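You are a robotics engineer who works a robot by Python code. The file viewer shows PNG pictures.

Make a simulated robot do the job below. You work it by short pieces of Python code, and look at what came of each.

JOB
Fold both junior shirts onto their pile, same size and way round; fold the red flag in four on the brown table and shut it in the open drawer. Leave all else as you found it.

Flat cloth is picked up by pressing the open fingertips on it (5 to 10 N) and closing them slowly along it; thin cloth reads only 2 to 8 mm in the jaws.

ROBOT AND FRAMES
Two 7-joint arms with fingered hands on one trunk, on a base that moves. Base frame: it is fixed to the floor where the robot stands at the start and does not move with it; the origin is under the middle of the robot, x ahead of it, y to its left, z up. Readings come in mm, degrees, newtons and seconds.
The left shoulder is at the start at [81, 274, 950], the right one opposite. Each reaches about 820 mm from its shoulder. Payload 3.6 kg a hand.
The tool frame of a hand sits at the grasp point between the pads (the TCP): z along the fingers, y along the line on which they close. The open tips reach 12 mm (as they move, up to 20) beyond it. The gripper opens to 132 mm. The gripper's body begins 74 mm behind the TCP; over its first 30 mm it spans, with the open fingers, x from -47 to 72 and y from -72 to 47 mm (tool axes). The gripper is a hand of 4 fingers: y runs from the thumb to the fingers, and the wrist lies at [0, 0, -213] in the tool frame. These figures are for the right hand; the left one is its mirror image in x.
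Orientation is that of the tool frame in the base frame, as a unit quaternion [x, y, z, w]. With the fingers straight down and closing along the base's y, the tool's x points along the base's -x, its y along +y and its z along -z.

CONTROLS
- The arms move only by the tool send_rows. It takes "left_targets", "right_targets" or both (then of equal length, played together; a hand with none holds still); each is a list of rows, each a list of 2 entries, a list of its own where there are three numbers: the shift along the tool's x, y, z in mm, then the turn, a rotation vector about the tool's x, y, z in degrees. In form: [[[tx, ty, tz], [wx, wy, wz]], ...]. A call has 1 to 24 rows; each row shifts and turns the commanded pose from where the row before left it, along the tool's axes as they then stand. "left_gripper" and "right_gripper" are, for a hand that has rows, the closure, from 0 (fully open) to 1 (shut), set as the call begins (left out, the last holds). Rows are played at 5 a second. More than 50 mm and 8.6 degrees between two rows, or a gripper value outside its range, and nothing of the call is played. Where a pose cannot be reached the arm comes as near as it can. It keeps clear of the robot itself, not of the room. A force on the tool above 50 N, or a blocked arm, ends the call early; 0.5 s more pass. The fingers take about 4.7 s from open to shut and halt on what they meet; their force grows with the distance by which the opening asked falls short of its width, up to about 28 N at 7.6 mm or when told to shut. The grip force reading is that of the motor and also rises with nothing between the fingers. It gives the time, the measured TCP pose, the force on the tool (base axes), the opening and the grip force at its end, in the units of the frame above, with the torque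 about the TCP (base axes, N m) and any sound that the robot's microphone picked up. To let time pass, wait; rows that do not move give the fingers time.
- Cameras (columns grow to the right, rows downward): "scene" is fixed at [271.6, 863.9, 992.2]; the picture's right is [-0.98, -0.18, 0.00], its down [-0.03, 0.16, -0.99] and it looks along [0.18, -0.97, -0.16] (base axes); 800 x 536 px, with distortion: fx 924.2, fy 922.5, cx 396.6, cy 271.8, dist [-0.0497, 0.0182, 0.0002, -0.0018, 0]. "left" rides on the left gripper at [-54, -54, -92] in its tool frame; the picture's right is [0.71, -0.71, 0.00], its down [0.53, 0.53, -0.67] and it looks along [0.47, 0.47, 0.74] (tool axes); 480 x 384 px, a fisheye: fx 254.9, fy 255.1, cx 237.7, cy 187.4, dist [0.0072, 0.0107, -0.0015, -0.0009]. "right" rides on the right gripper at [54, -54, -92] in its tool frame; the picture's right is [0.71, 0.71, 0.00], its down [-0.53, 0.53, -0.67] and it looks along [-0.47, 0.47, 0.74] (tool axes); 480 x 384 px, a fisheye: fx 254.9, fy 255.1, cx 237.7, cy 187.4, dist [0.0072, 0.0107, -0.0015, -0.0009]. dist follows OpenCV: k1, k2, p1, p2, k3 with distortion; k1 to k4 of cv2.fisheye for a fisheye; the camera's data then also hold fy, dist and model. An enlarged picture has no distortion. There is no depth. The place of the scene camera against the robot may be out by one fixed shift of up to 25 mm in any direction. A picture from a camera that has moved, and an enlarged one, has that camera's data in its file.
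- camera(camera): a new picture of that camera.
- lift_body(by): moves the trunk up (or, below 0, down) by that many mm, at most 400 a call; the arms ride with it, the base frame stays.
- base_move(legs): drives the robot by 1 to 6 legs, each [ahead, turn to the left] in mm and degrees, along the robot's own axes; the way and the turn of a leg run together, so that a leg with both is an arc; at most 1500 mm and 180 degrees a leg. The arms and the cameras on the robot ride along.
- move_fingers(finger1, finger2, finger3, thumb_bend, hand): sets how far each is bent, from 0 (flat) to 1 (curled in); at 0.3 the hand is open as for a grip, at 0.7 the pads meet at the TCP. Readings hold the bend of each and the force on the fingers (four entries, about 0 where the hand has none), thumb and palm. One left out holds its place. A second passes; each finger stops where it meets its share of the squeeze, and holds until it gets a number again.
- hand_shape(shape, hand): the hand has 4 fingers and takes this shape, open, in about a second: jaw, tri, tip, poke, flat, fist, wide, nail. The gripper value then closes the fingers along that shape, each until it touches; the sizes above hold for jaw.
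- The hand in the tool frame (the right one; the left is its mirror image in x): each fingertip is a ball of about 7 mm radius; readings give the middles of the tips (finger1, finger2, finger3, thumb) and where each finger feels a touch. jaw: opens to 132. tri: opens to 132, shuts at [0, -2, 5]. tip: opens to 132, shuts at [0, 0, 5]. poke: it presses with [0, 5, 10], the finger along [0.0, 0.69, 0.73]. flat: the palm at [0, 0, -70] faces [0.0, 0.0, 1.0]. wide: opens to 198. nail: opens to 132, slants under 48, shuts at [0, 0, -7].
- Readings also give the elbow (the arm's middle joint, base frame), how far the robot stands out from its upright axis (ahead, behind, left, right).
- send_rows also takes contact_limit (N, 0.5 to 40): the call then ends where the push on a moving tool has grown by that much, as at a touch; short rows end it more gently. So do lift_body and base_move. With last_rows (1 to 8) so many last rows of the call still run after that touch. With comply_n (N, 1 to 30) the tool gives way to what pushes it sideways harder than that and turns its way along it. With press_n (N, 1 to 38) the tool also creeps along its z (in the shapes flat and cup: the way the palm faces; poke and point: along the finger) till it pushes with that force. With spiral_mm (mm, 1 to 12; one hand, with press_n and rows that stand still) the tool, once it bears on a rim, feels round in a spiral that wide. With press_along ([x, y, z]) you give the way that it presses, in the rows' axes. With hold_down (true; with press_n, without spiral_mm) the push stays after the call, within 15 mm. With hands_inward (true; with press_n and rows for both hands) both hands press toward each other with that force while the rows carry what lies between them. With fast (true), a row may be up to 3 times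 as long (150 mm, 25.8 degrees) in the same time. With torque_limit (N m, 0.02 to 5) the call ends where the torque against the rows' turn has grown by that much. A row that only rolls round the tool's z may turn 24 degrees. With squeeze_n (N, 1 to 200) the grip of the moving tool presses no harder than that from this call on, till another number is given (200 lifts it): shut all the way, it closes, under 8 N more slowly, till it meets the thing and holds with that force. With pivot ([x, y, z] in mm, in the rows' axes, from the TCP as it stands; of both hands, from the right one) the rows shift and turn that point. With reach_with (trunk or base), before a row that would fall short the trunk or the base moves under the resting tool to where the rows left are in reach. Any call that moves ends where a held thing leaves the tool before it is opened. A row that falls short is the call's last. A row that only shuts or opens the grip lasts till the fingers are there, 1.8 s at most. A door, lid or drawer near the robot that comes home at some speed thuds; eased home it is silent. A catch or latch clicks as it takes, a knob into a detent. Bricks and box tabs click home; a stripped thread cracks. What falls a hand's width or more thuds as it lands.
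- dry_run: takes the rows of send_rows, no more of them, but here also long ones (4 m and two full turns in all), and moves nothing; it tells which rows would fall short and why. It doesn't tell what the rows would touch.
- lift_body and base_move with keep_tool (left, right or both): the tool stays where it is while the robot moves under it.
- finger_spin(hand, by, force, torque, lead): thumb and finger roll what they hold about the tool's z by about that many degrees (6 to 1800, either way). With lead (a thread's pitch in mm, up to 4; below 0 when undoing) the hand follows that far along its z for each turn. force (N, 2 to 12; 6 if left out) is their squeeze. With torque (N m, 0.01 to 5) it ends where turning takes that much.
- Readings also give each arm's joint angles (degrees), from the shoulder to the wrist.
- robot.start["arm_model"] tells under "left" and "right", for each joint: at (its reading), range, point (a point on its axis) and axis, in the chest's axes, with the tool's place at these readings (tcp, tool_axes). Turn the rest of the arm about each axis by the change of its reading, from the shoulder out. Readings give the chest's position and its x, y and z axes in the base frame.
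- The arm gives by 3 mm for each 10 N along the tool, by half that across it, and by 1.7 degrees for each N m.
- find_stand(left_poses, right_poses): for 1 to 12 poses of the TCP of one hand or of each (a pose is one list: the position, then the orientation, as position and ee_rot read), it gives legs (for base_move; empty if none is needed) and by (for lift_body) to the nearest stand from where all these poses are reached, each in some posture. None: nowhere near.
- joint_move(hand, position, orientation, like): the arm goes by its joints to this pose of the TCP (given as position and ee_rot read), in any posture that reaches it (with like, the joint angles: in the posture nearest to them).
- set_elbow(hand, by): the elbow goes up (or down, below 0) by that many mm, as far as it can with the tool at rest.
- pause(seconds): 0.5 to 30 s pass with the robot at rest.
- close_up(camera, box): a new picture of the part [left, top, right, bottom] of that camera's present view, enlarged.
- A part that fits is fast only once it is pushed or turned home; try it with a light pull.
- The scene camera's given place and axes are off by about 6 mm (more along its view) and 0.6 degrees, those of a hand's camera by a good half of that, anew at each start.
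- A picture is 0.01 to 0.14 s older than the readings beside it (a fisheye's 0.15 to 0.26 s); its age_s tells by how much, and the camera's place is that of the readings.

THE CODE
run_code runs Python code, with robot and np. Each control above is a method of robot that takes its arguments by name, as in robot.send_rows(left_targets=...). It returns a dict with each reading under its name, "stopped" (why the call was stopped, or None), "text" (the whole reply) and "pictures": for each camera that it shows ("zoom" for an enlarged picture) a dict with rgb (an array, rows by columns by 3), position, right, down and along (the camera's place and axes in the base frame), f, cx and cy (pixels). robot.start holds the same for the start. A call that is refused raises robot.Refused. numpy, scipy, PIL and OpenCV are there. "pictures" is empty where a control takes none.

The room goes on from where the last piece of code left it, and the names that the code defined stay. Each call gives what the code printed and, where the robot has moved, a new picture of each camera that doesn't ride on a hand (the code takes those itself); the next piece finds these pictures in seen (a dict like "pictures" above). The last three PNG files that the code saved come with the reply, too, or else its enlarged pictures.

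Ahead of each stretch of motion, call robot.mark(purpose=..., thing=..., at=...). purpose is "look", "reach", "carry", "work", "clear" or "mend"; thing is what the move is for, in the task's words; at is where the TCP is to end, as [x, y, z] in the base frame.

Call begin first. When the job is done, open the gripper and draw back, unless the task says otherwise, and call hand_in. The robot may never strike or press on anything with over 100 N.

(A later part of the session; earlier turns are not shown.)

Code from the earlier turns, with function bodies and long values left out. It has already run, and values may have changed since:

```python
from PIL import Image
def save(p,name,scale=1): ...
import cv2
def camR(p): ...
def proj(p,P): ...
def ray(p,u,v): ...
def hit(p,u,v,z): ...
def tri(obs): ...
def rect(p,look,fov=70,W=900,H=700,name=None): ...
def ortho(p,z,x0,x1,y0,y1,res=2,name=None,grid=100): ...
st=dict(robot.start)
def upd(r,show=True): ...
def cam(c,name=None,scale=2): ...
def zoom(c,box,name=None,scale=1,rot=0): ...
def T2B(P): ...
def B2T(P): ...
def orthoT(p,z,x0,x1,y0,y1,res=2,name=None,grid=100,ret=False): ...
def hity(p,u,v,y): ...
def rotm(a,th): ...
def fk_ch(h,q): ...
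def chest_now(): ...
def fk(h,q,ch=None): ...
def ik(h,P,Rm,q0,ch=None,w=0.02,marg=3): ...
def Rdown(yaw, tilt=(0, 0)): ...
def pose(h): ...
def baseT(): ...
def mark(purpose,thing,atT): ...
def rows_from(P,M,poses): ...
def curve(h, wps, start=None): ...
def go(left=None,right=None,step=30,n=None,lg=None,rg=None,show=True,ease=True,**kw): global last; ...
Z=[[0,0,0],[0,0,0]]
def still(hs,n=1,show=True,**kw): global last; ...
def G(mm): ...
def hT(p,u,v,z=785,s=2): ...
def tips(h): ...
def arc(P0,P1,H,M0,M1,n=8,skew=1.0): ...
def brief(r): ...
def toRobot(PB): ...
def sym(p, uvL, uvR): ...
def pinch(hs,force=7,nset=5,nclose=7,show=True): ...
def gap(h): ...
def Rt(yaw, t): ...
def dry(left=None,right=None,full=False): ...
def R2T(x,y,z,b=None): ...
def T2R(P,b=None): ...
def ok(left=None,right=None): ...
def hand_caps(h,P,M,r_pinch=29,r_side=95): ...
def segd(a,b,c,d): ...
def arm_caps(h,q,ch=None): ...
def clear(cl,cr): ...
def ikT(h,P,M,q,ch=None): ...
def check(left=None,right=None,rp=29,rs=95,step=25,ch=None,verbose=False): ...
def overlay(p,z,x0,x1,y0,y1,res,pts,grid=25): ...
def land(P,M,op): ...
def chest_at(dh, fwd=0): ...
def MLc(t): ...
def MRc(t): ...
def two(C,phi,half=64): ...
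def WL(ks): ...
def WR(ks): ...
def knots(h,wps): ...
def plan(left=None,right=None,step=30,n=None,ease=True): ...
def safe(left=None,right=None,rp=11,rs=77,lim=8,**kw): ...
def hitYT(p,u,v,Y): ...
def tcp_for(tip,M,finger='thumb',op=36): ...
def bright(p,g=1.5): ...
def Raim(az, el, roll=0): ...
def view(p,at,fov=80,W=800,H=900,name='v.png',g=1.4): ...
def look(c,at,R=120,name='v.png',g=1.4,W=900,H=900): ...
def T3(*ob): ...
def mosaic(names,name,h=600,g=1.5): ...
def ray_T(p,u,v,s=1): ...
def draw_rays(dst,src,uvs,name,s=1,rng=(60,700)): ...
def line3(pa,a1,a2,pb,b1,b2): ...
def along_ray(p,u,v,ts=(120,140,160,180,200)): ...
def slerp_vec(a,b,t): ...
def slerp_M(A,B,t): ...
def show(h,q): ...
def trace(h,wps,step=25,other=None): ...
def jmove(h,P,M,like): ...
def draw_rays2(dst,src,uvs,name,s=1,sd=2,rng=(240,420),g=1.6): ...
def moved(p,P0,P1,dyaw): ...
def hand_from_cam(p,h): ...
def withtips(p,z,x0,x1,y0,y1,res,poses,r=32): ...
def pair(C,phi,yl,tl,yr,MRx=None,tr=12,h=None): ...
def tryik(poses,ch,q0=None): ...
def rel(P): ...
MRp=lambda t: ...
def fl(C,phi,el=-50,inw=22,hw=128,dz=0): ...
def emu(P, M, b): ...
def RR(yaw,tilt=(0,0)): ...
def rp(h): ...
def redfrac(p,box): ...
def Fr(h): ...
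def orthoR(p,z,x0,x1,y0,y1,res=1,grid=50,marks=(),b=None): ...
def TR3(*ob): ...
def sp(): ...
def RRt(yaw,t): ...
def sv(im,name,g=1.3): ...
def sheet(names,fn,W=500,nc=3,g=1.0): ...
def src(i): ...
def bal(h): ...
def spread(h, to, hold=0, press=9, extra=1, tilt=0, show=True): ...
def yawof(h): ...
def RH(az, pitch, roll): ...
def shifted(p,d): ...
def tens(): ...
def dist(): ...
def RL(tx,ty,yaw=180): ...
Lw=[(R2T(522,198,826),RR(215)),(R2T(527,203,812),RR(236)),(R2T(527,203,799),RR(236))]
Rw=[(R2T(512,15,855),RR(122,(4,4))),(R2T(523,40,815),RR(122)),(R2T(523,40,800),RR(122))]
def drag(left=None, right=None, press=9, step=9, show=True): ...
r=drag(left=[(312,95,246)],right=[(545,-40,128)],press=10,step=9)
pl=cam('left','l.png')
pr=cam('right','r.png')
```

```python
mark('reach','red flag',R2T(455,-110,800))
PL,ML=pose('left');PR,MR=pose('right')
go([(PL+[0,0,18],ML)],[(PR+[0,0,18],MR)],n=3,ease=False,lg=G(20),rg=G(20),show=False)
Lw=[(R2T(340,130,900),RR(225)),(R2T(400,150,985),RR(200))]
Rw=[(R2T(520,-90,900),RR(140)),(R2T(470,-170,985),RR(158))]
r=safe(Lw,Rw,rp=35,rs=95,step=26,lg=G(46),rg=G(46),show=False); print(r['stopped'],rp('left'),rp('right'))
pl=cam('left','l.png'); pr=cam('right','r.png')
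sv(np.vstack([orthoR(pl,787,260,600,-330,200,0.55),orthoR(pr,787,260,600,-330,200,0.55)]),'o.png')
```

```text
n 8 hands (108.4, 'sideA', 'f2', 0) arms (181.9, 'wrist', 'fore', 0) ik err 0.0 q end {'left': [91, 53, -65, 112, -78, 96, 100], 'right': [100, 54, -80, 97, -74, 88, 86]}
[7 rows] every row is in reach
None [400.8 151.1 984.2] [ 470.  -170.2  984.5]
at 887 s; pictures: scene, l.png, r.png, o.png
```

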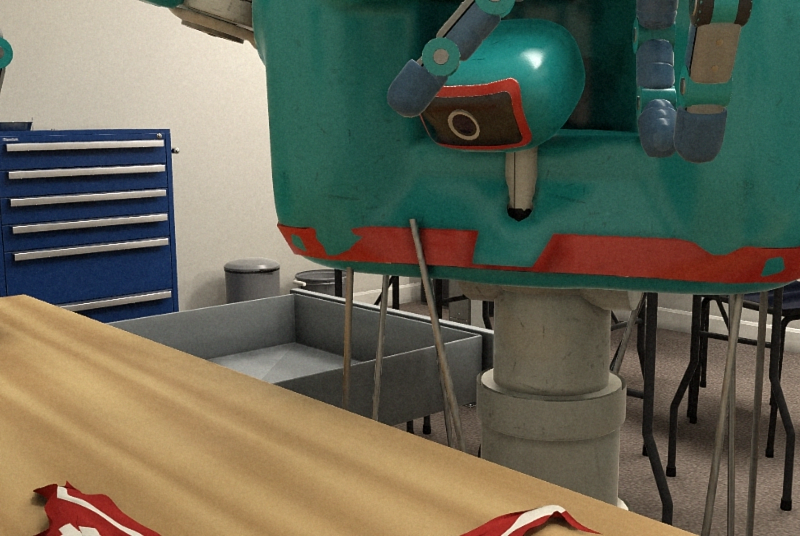

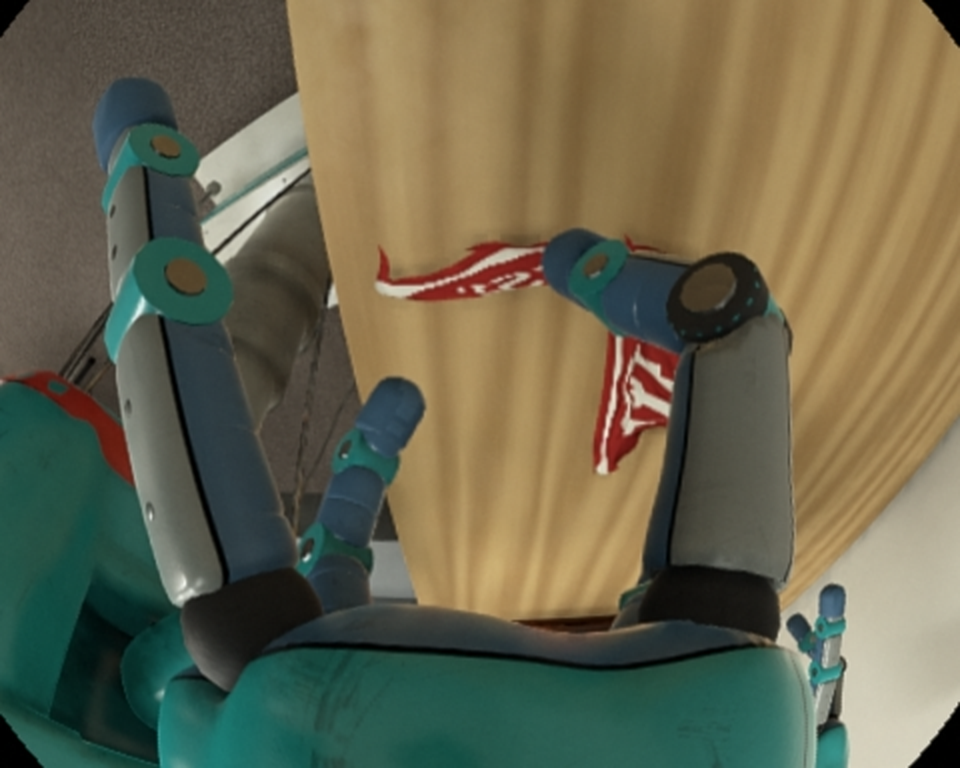

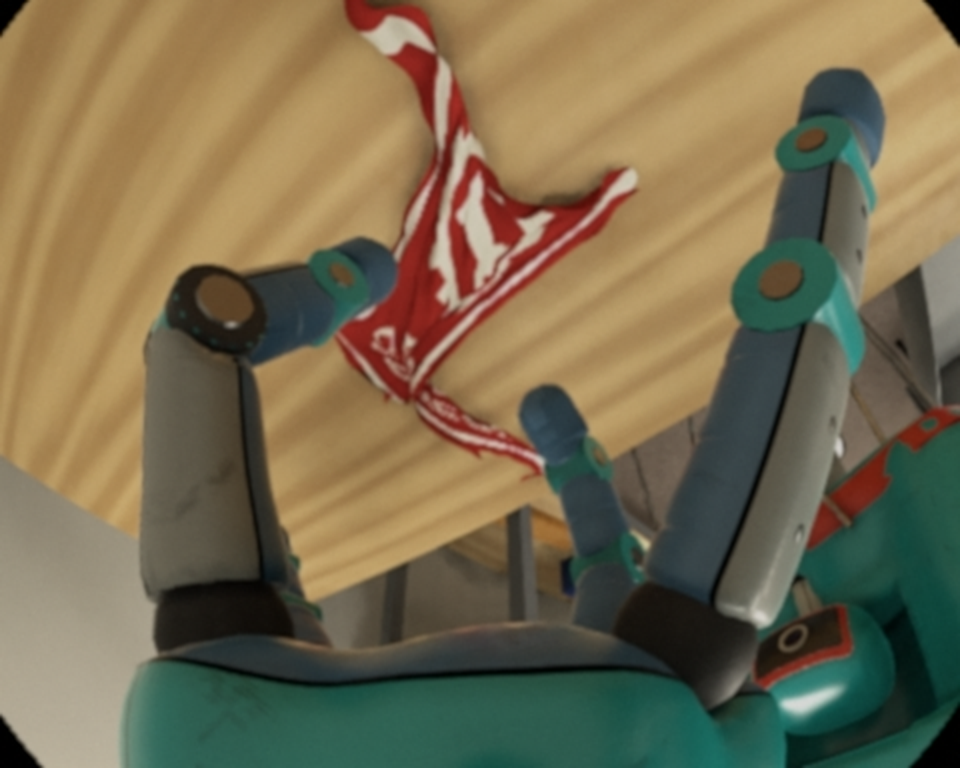

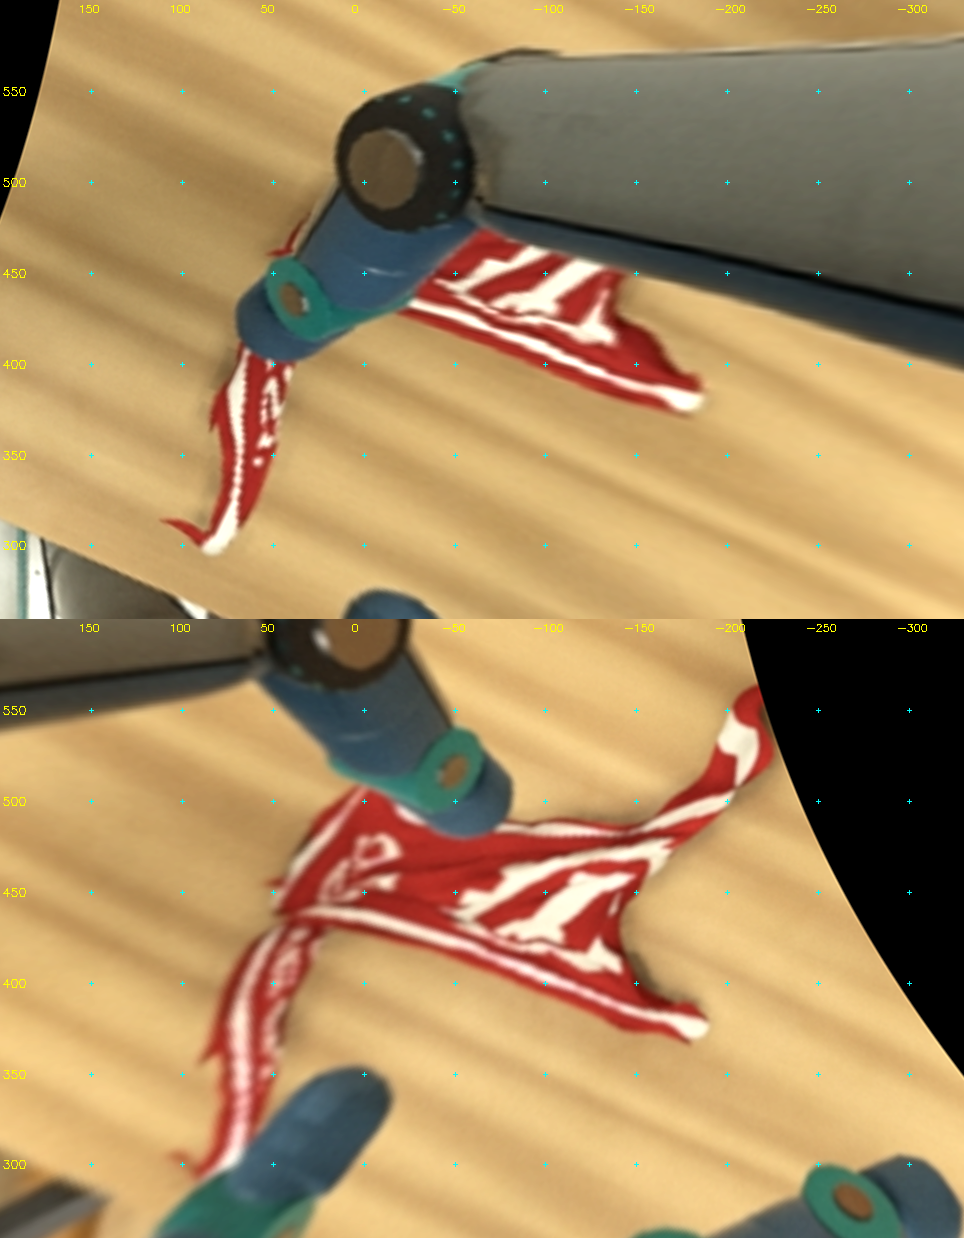

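```python
import inspect, time
pl=cam('left'); pr=cam('right'); ps=cam('scene')
a=orthoR(pl,785,250,680,-300,250,res=0.7,grid=50); b=orthoR(pr,785,250,680,-300,250,res=0.7,grid=50)
sv(a,'a.png'); sv(b,'b.png'); Image.fromarray(ps['rgb']).resize((1600,1072),Image.BICUBIC).save('c.png')
print(rp('left'),rp('right'),baseT())
```

```text
[400.8 151.1 984.2] [ 470.  -170.2  984.5] [-192.84  647.86   23.6 ]
at 887 s; pictures: a.png, b.png, c.png
```

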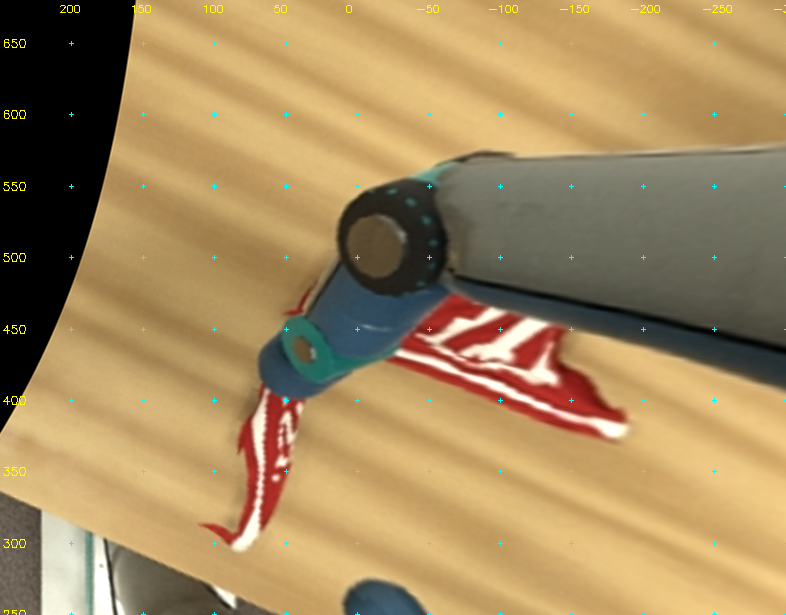

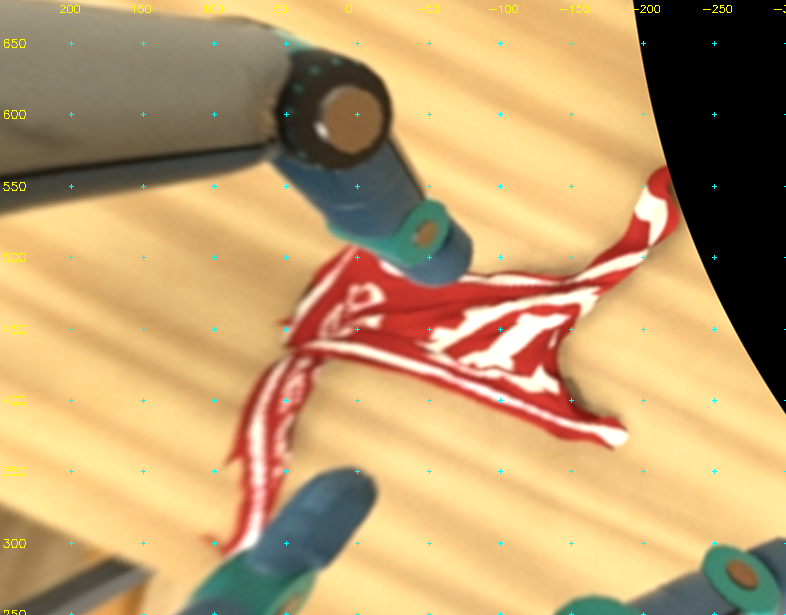

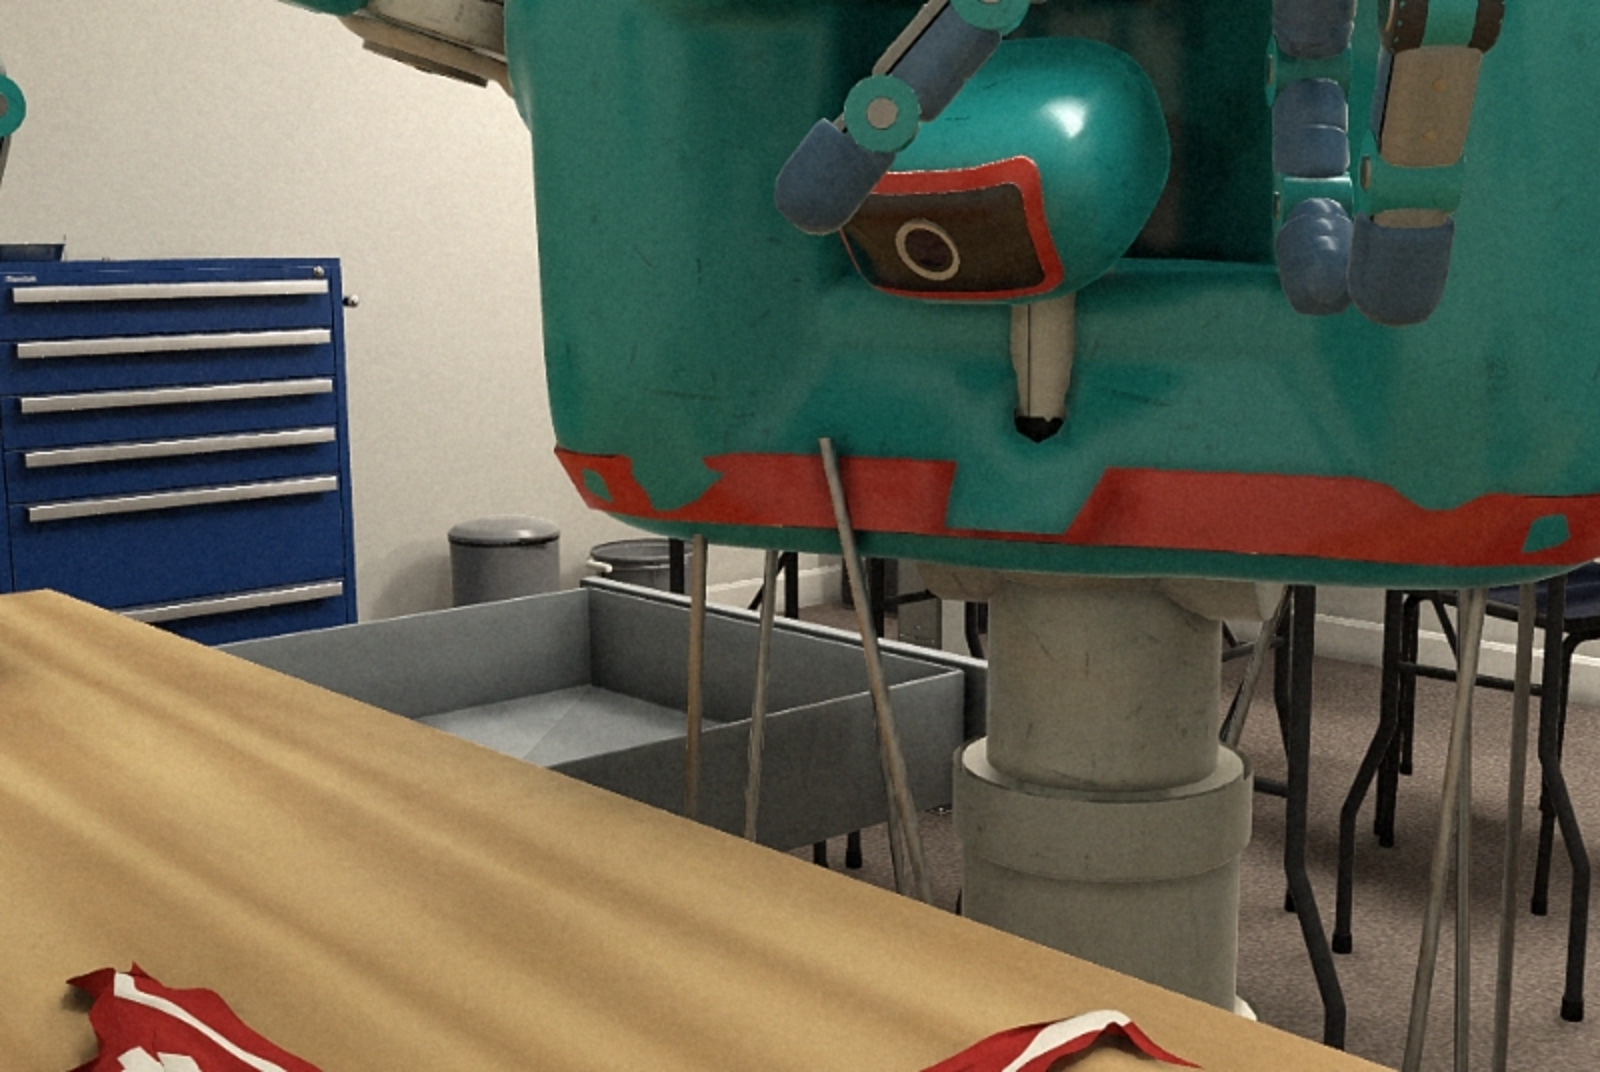

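```python
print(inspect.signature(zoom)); 
import os; print([f for f in os.listdir('.') if f.endswith('png')][:60])
def zoomR(c,a0,a1,l0,l1,z=786):
    p=cam(c); pts=np.array([T2B(R2T(a,l,z)) for a in (a0,a1) for l in (l0,l1)]); uv=proj(p,pts)
    H,W=p['rgb'].shape[:2]
    box=[max(0,uv[:,0].min()),max(0,uv[:,1].min()),min(W,uv[:,0].max()),min(H,uv[:,1].max())]
    r=robot.close_up(camera=c,box=[int(round(v)) for v in box]); return r['pictures']['zoom']
z1=zoomR('right',350,580,-240,60); z2=zoomR('right',280,520,-30,130); z3=zoomR('left',280,460,-10,130)
sv(orthoR(z1,786,340,600,-250,80,res=0.3,grid=20),'a.png',1.1); sv(orthoR(z2,786,270,540,-50,140,res=0.3,grid=20),'b.png',1.1); sv(orthoR(z3,786,270,480,-20,140,res=0.25,grid=20),'c.png',1.1)
```

```text
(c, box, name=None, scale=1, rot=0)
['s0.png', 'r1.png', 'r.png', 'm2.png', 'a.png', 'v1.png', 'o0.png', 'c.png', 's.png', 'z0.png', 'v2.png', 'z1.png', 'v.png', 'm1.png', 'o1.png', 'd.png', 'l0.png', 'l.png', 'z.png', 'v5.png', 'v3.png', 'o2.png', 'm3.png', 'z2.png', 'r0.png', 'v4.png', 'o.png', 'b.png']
at 887 s; pictures: a.png, b.png, c.png
```

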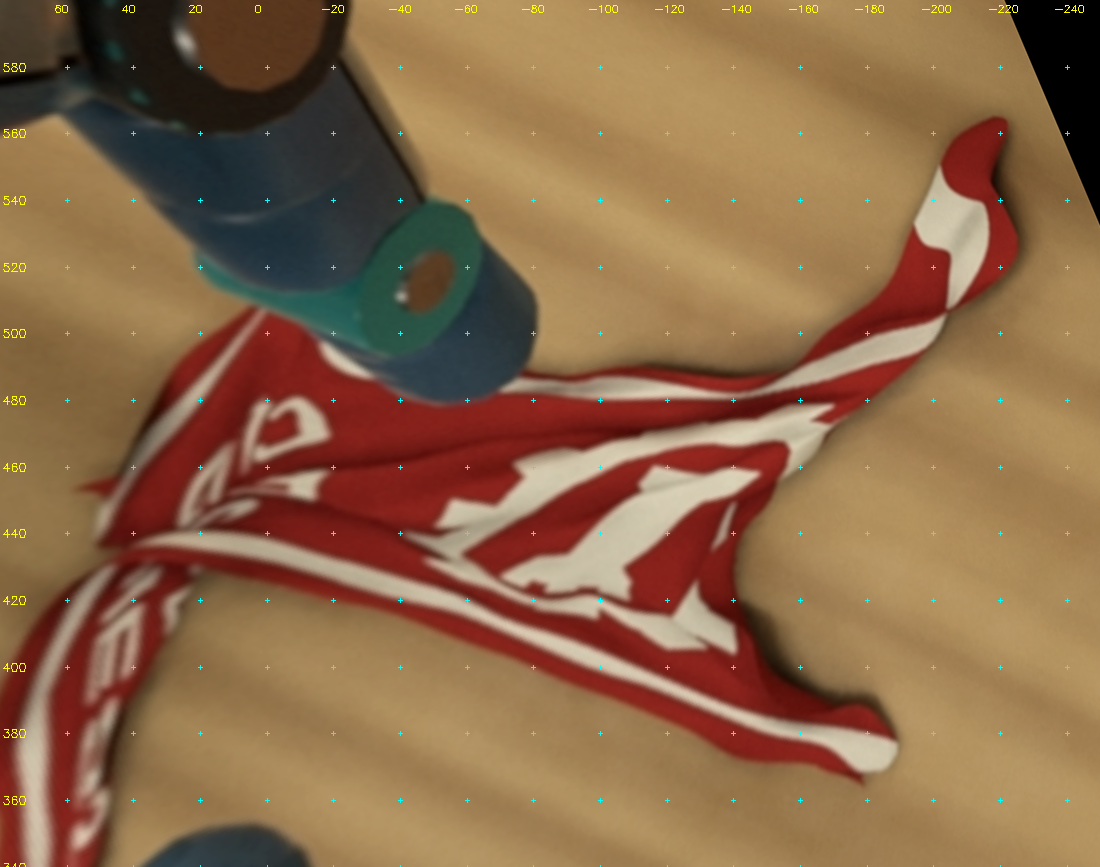

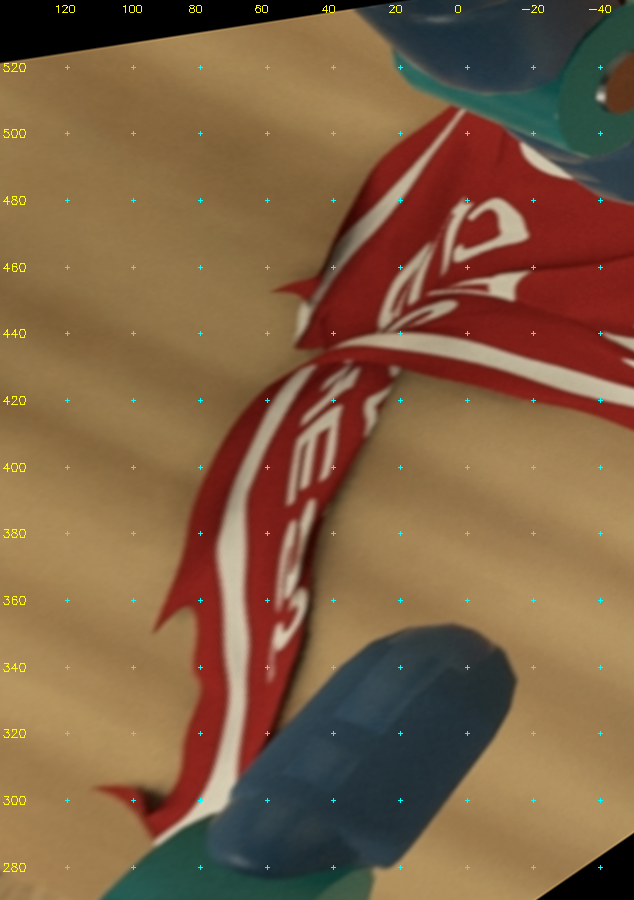

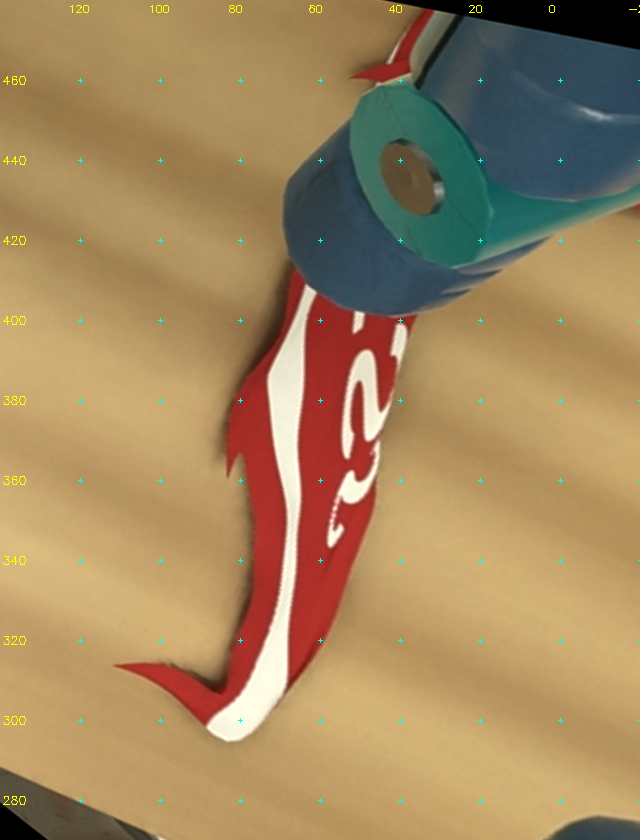

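```python
import os
fs=sorted([f for f in os.listdir('.') if f.endswith('png')],key=os.path.getmtime)
ims=[]
for f in fs:
    im=Image.open(f).convert('RGB'); im.thumbnail((300,240)); c=np.zeros((240,300,3),np.uint8); a=np.array(im); c[:a.shape[0],:a.shape[1]]=a
    cv2.putText(c,f,(3,15),0,0.5,(0,255,0),2); ims.append(c)
while len(ims)%6: ims.append(np.zeros((240,300,3),np.uint8))
Image.fromarray(np.vstack([np.hstack(ims[i:i+6]) for i in range(0,len(ims),6)])).save('sheet.png')
pics=[k for k,v in globals().items() if isinstance(v,dict) and 'rgb' in v]; print(pics)
Image.fromarray(robot.start['pictures']['scene']['rgb']).save('st.png')
```

```text
['S0', 'z1', 'z2', 'z3', 'L1', 'R1', 'Zp', 'Zh', 'Zt', 'v', 'S1', 'Za', 'Zb', 'q', 'L2', 'R2', 'ZL2', 'ZR2', 'Zp2', 'L3', 'R3', 'L4', 'R4', 'L5', 'R5', 'L6', 'R6', 'L7', 'R7', 'L8', 'R8', 'ZL', 'ZR', 'L9', 'R9', 'L10', 'R10', 'S', 'L11', 'R11', 'L12', 'R12', 'L13', 'R13', 'R14', 'L14', 'L15', 'R15', 'L16', 'R16', 'Zs', 'Zl', 'Zr', 'L17', 'R17', 'ql', 'L18', 'R18', 'L19', 'R19', 'L20', 'R20', 'L21', 'R21', 'L22', 'R22', 'L23', 'R23', 'L24', 'R24', 'L25', 'R25', 'L26', 'R26', 'Zq', 'L27', 'R27', 'R28', 'R29', 'Zh1', 'Zh2', 'Z3', 'Z4', 'Z5', 'Z6', 'R30', 'L30', 'R31', 'Z1', 'Z2', 'L32', 'V', 'V1', 'V2', 'pl', 'pr', 'ps', 'q2', 'q3', 'q4', 'Vq', 'qf', 'L33', 'R33', 'qa', 'qb', 'qc', 'L34', 'qd', 'd1', 'L35', 'R35', 'zl', 'zr', 'zs', 'R36', 'R37', 'L37', 'qe', 'qg', 'zl2', 'R38', 'L38', 'qh', 'qg2', 'qi', 'R39', 'qj', 'qk', 'R40', 'L40', 'qg3', 'qh3', 'qm_', 'qn', 'qo', 'R41', 'L42', 'R42', 'L43', 'R43', 'z5', 'R44', 'L44', 'R45', 'R46', 'L46', 'R47', 'R48', 'R49', 'R50', 'L50', 'R51', 'L51', 'R52', 'L52', 'R53', 'L53', 'R54', 'L54', 'R55', 'L55', 'R56', 'L56', 'R57', 'L57', 'R58', 'L58', 'R59', 'L59', 'R60', 'L60', 'R61', 'L61', 'R62',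 'L62', 'va', 'vb', 'f1', 'v1', 'f2', 'v2', 'f3', 'v3', 'f4', 'v4', 'f5', 'v5', 'f6', 'w1', 'w2', 'w3', 'w4', 'vs', 'g1', 'g2', 'g1L', 'g1R', 'g3', 'g4', 'h1L', 'h1R', 'b1', 'b1r', 'd1l', 'd2', 'b2', 'k1', 'k2', 'k1L', 'k1R', 'k3', 'zq', 'pl0', 'plA', 'prA', 'z1b', 'z2b', 'z1c', 'z1d', 's0', 's1', 'za', 'zb', 'pc', 'zc', 'zc_', 'zA']
at 887 s; pictures: sheet.png, st.png
```

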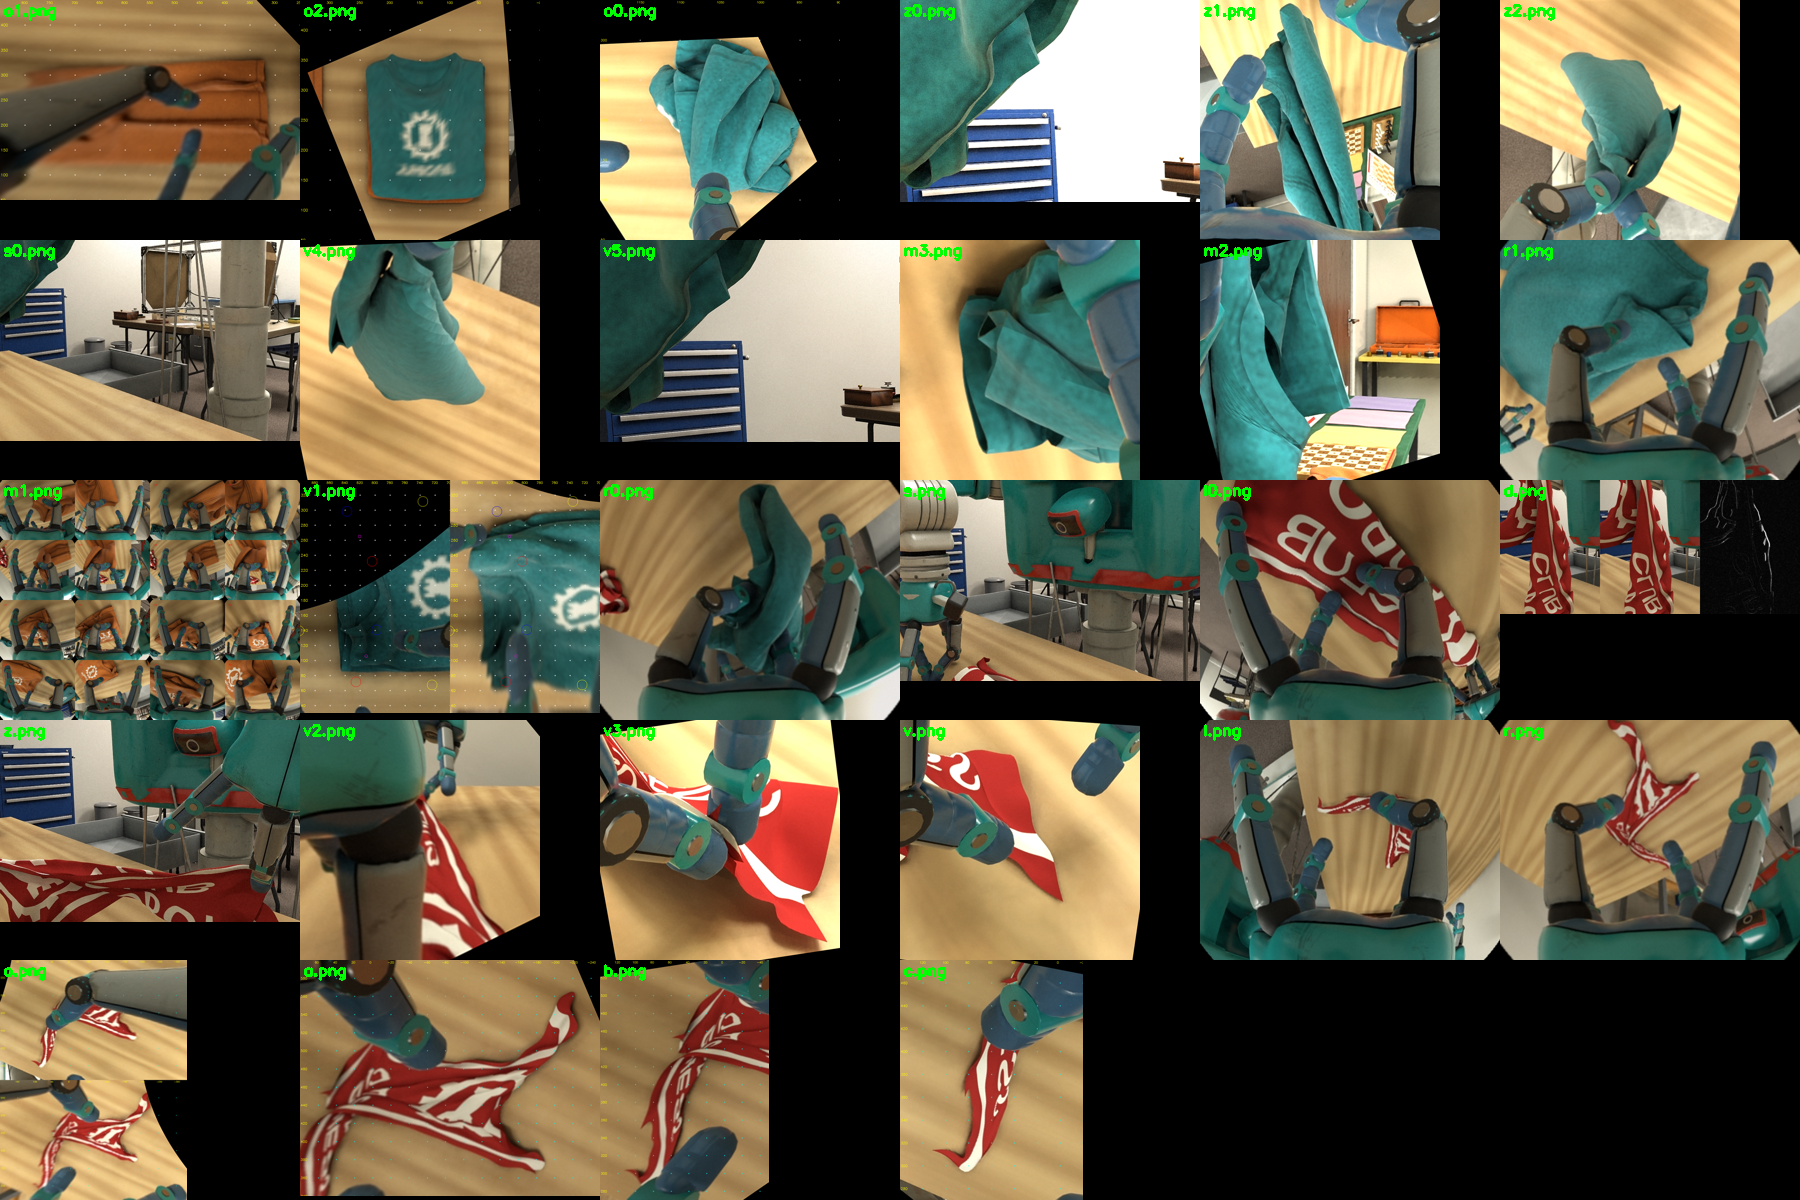

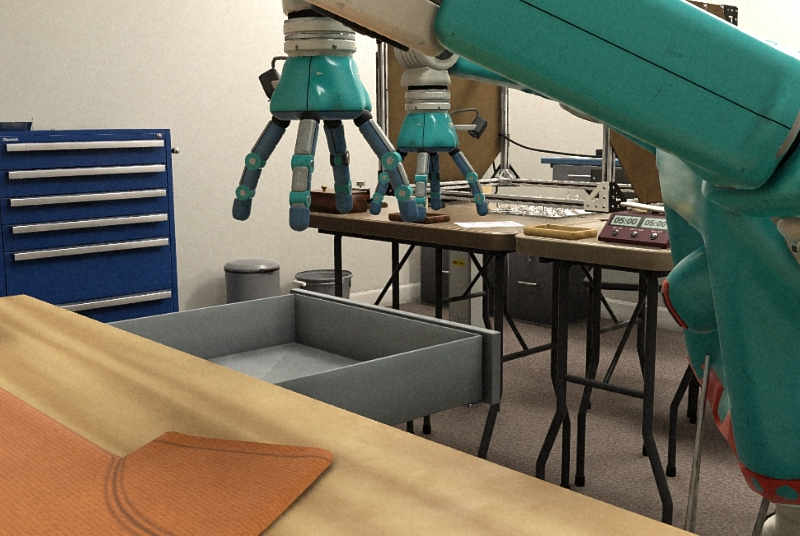

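```python
def redfrac(p):
    a=p['rgb'].astype(int); return ((a[...,0]>1.9*a[...,1])&(a[...,0]>1.9*a[...,2])&(abs(a[...,1]-a[...,2])<18)&(a[...,0]>70)).mean()
sel=[k for k in pics if redfrac(globals()[k])>0.06]; print(len(sel),sel)
ims=[]
for k in sel[-56:]:
    im=Image.fromarray(globals()[k]['rgb']); im.thumbnail((240,192)); c=np.zeros((192,240,3),np.uint8); a=np.array(im); c[:a.shape[0],:a.shape[1]]=a
    cv2.putText(c,k,(3,15),0,0.5,(0,255,0),2); ims.append(c)
while len(ims)%8: ims.append(np.zeros((192,240,3),np.uint8))
Image.fromarray(np.vstack([np.hstack(ims[i:i+8]) for i in range(0,len(ims),8)])).save('sheet.png')
```

```text
55 ['z1', 'z2', 'v', 'q2', 'd1', 'va', 'vb', 'v1', 'f2', 'v2', 'f3', 'v3', 'f4', 'v4', 'f5', 'v5', 'f6', 'w1', 'w2', 'w3', 'w4', 'vs', 'g1', 'g2', 'g1L', 'g1R', 'g3', 'g4', 'h1L', 'h1R', 'b1', 'b1r', 'd1l', 'd2', 'b2', 'k1', 'k2', 'k1R', 'k3', 'zq', 'pl0', 'plA', 'prA', 'z1b', 'z2b', 'z1c', 'z1d', 's0', 's1', 'za', 'zb', 'pc', 'zc', 'zc_', 'zA']
at 887 s; pictures: sheet.png
```

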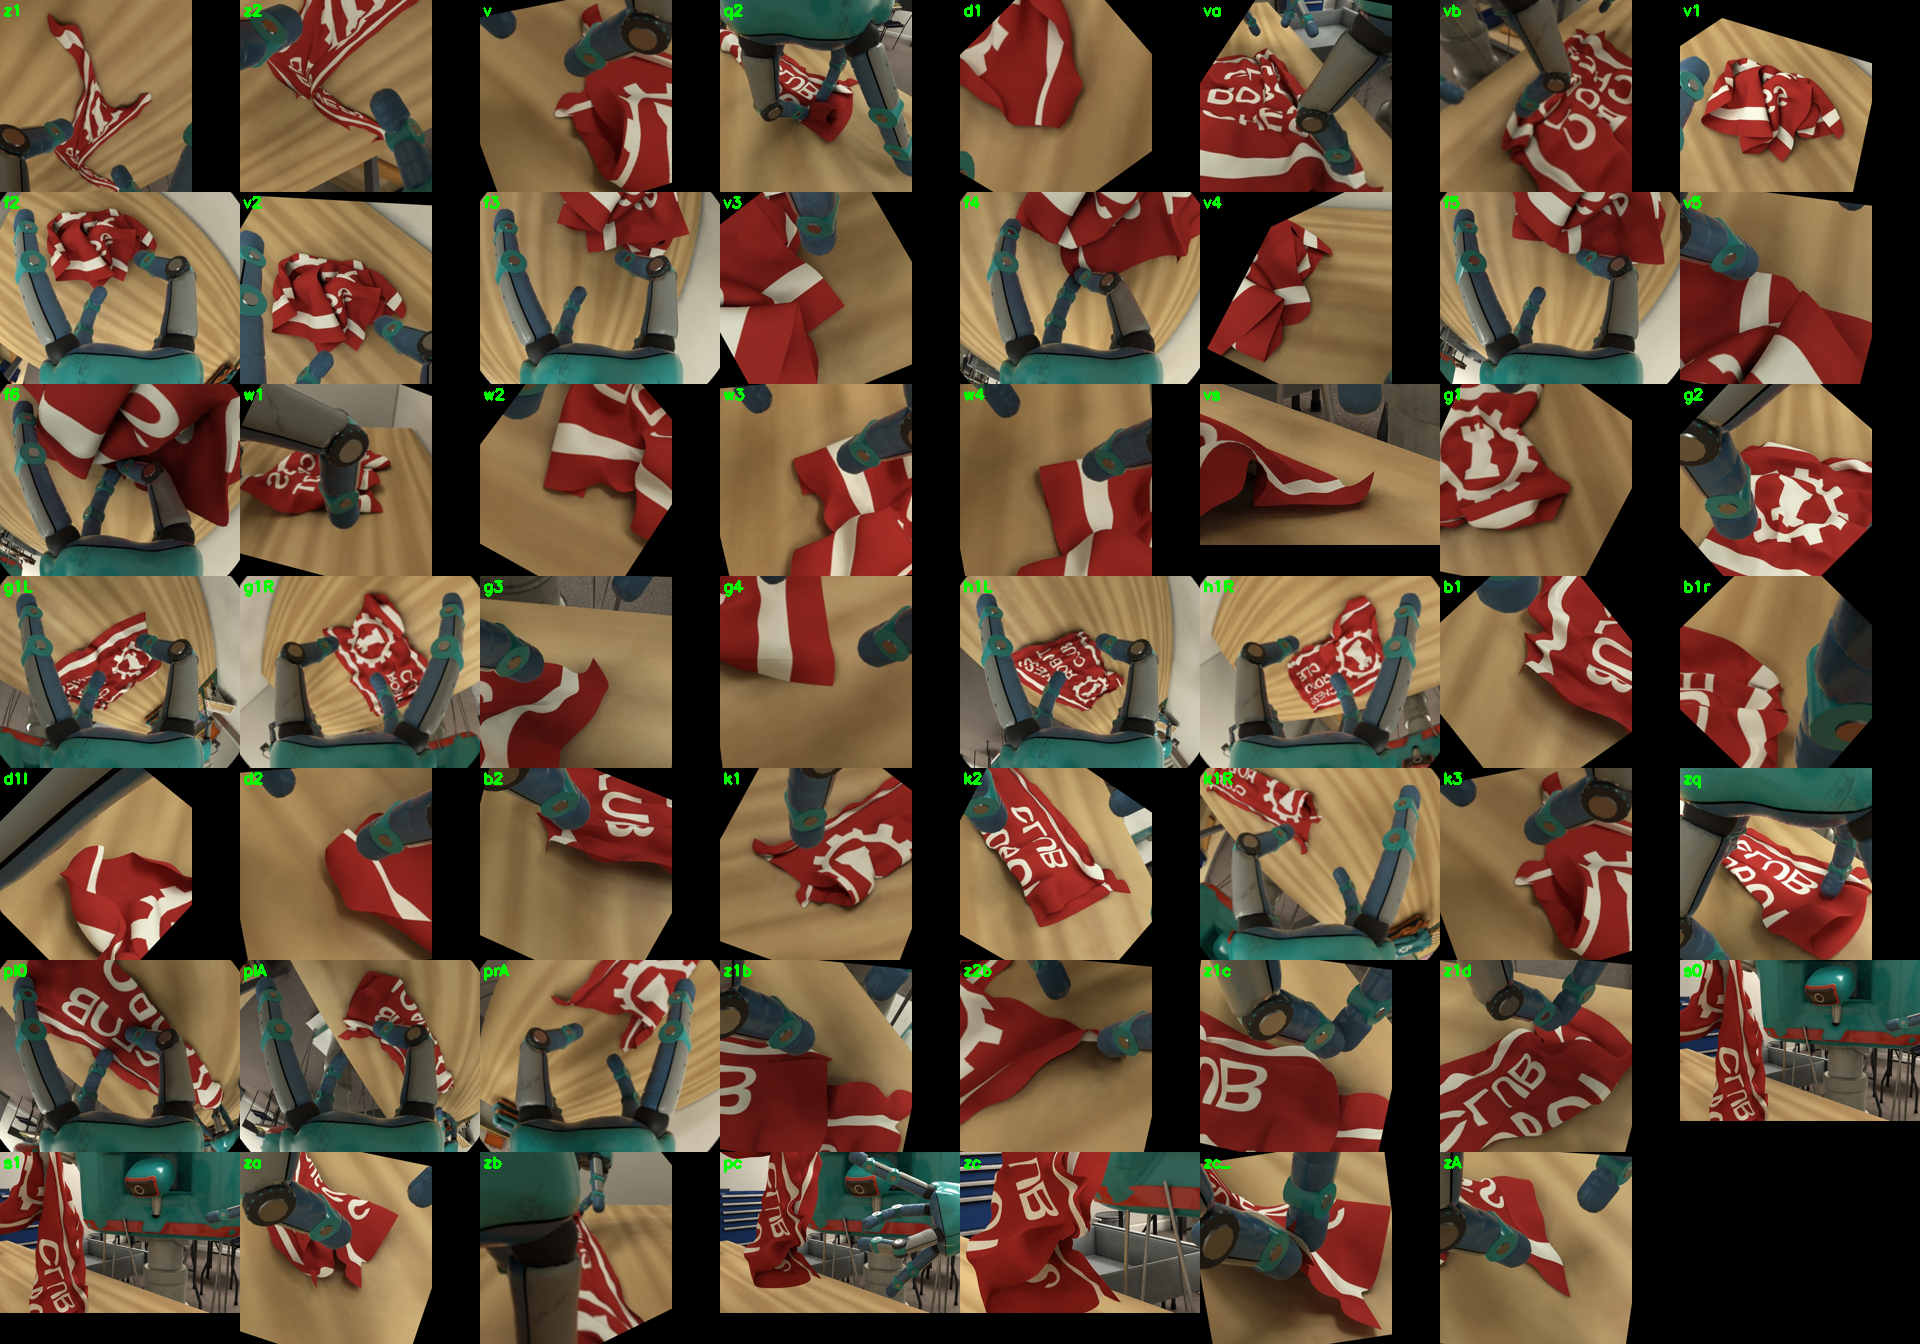

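```python
from scipy.optimize import minimize
from scipy.interpolate import RBFInterpolator
from PIL import ImageDraw, ImageFont
FL,FW=420.,265.; NU,NV=21,14
UU,VV=np.meshgrid(np.linspace(0,FL,NU),np.linspace(0,FW,NV),indexing='ij'); UV=np.stack([UU.ravel(),VV.ravel()],1); IX=np.arange(NU*NV).reshape(NU,NV)
def mkedges():
    E=[np.stack([IX[:-1].ravel(),IX[1:].ravel()],1),np.stack([IX[:,:-1].ravel(),IX[:,1:].ravel()],1),np.stack([IX[:-1,:-1].ravel(),IX[1:,1:].ravel()],1),np.stack([IX[1:,:-1].ravel(),IX[:-1,1:].ravel()],1)]
    w=np.concatenate([np.full(len(e),k) for e,k in zip(E,(1,1,.5,.5))]); s=np.concatenate([np.full(len(e),k) for e,k in zip(E,(1,1,1.15,1.15))]); E=np.vstack(E)
    return E,w,np.linalg.norm(UV[E[:,0]]-UV[E[:,1]],axis=1)*s
EE,EW,EL0=mkedges()
import scipy.sparse as sp
DD=sp.csr_matrix((np.r_[np.ones(len(EE)),-np.ones(len(EE))],(np.r_[np.arange(len(EE)),np.arange(len(EE))],np.r_[EE[:,0],EE[:,1]])),shape=(len(EE),NU*NV)); DT=DD.T.tocsr()
SIM=dict(f=0.15,eps=0.15,k=3.0,mu=0.0003,fmax=5.)
def simop(X,pins,stepmm=5,P=SIM):
    # pins: list of (start, end) in the plane; a pin stops where its pull passes fmax
    X=X.copy(); idx=[];vec=[]
    for s,e in pins:
        s=np.array(s,float); d=np.linalg.norm(X-s,axis=1); ii=np.where(d<7)[0]
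        if len(ii)==0: ii=np.array([d.argmin()]) if d.min()<14 else ii
        idx.append(ii); vec.append(np.array(e,float)-s)
    n=max(2,int(np.ceil(max(np.linalg.norm(v) for v in vec)/stepmm))); free=np.ones(len(X),bool)
    for ii in idx: free[ii]=False
    F=np.zeros(len(pins)); dx=np.zeros_like(X)
    for it in range(n):
        X0=X.copy(); lp=np.sqrt(((DD@X0)**2).sum(1)+1); Y=X+dx*0.8
        for ii,v in zip(idx,vec): Y[ii]=X0[ii]+v/n
        def fun(y,full=False):
            Y[free]=y.reshape(-1,2); d=DD@Y; l=np.sqrt((d*d).sum(1)+1); q=np.sqrt((l-lp)**2+P['eps']**2); o=np.maximum(0,l-EL0)
            m=Y-X0; mm=np.sqrt((m*m).sum(1)+1)
            e=(P['f']*EW*q).sum()+.5*P['k']*(o*o).sum()+P['mu']*mm.sum()
            g=DT@(d*((P['f']*EW*(l-lp)/q+P['k']*o)/l)[:,None])+P['mu']*m/mm[:,None]
            return g if full else (e,g[free].ravel())
        r=minimize(fun,Y[free].ravel(),jac=True,method='L-BFGS-B',options=dict(maxiter=200,maxcor=8)); g=fun(r.x,True); X=Y.copy(); dx=X-X0
        F=np.array([np.linalg.norm(g[ii].sum(0)) for ii in idx])
        if F.max()>P['fmax']: break
    return X,F.round(1),(it+1)/n
def areaf(X):
    Q=X.reshape(NU,NV,2); a=Q[1:,1:]-Q[:-1,:-1]; b=Q[:-1,1:]-Q[1:,:-1]; return abs((a[...,0]*b[...,1]-a[...,1]*b[...,0]).sum())/2/FL/FW
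def mat(X,u,v):
    Q=X.reshape(NU,NV,2); a=np.clip(u/FL*(NU-1),0,NU-1.001); b=np.clip(v/FW*(NV-1),0,NV-1.001); i,j=int(a),int(b); a-=i;b-=j
    return Q[i,j]*(1-a)*(1-b)+Q[i+1,j]*a*(1-b)+Q[i,j+1]*(1-a)*b+Q[i+1,j+1]*a*b
def drawsim(X,title='',pins=()):
    im=np.full((300,400,3),230,np.uint8); f=lambda p:(int(200-(p[1]+50)/1.5),int(150-(p[0]-460)/1.5))
    Q=X.reshape(NU,NV,2)
    for i in range(NU): cv2.polylines(im,[np.array([f(p) for p in Q[i]])],False,(200,0,0),1)
    for j in range(NV): cv2.polylines(im,[np.array([f(p) for p in Q[:,j]])],False,(0,0,200) if j in(0,NV-1) else (200,0,0),1)
    for s,e in pins: cv2.arrowedLine(im,f(s),f(e),(0,140,0),2)
    cv2.putText(im,'%s %.2f'%(title,areaf(X)),(5,15),0,0.5,(0,0,0),1); return im
def sheet(ims,name,nc=4):
    ims=list(ims)
    while len(ims)%nc: ims.append(np.zeros_like(ims[0]))
    Image.fromarray(np.vstack([np.hstack(ims[i:i+nc]) for i in range(0,len(ims),nc)])).save(name)
cor=[((420,0),(366,-178)),((420,32),(375,-188)),((420,65),(390,-172)),((420,132),(440,-143)),((420,200),(495,-195)),((420,233),(535,-215)),((420,265),(563,-218)),
((350,0),(378,-130)),((280,0),(402,-75)),((210,0),(422,-10)),((160,0),(431,35)),((110,0),(400,70)),((60,0),(355,85)),((0,0),(305,105)),((0,32),(297,80)),((0,80),(335,55)),((0,132),(390,38)),((0,200),(435,42)),((0,265),(450,52)),
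((100,265),(492,22)),((200,265),(535,-35)),((280,265),(490,-90)),((350,265),(495,-158)),((310,132),(438,-103)),((238,132),(440,-50)),((200,180),(470,-8)),((200,132),(454,-10)),((200,85),(446,10)),((130,85),(405,45)),((70,85),(352,55)),((100,180),(445,22))]
XS0=RBFInterpolator(np.array([c[0] for c in cor],float),np.array([c[1] for c in cor],float),kernel='thin_plate_spline',smoothing=50)(UV)
t=time.time(); X1,F,fr=simop(XS0,[((400,-100),(400,-100))]); print(F,fr,time.time()-t)
XS0=X1
def across(X,u,to,vin=10):
    a=mat(X,u,vin); b=mat(X,u,FW-vin); m=(a+b)/2; d=(b-a)/np.linalg.norm(b-a); return [(a,m-d*to/2),(b,m+d*to/2)]
ims=[drawsim(XS0,'start')]; X=XS0
for u,to in((300,146),(200,146),(380,200)):
    p=across(X,u,to); X,F,fr=simop(X,p); print(F,fr); ims.append(drawsim(X,str(u),p))
sheet(ims,'sim.png'); print(time.time()-t)
```

```text
[0.1] 1.0 0.04687666893005371
[1.  0.9] 1.0
[0.9 0.9] 1.0
[1.1 1.1] 1.0
0.4528179168701172
at 887 s; pictures: sim.png
```

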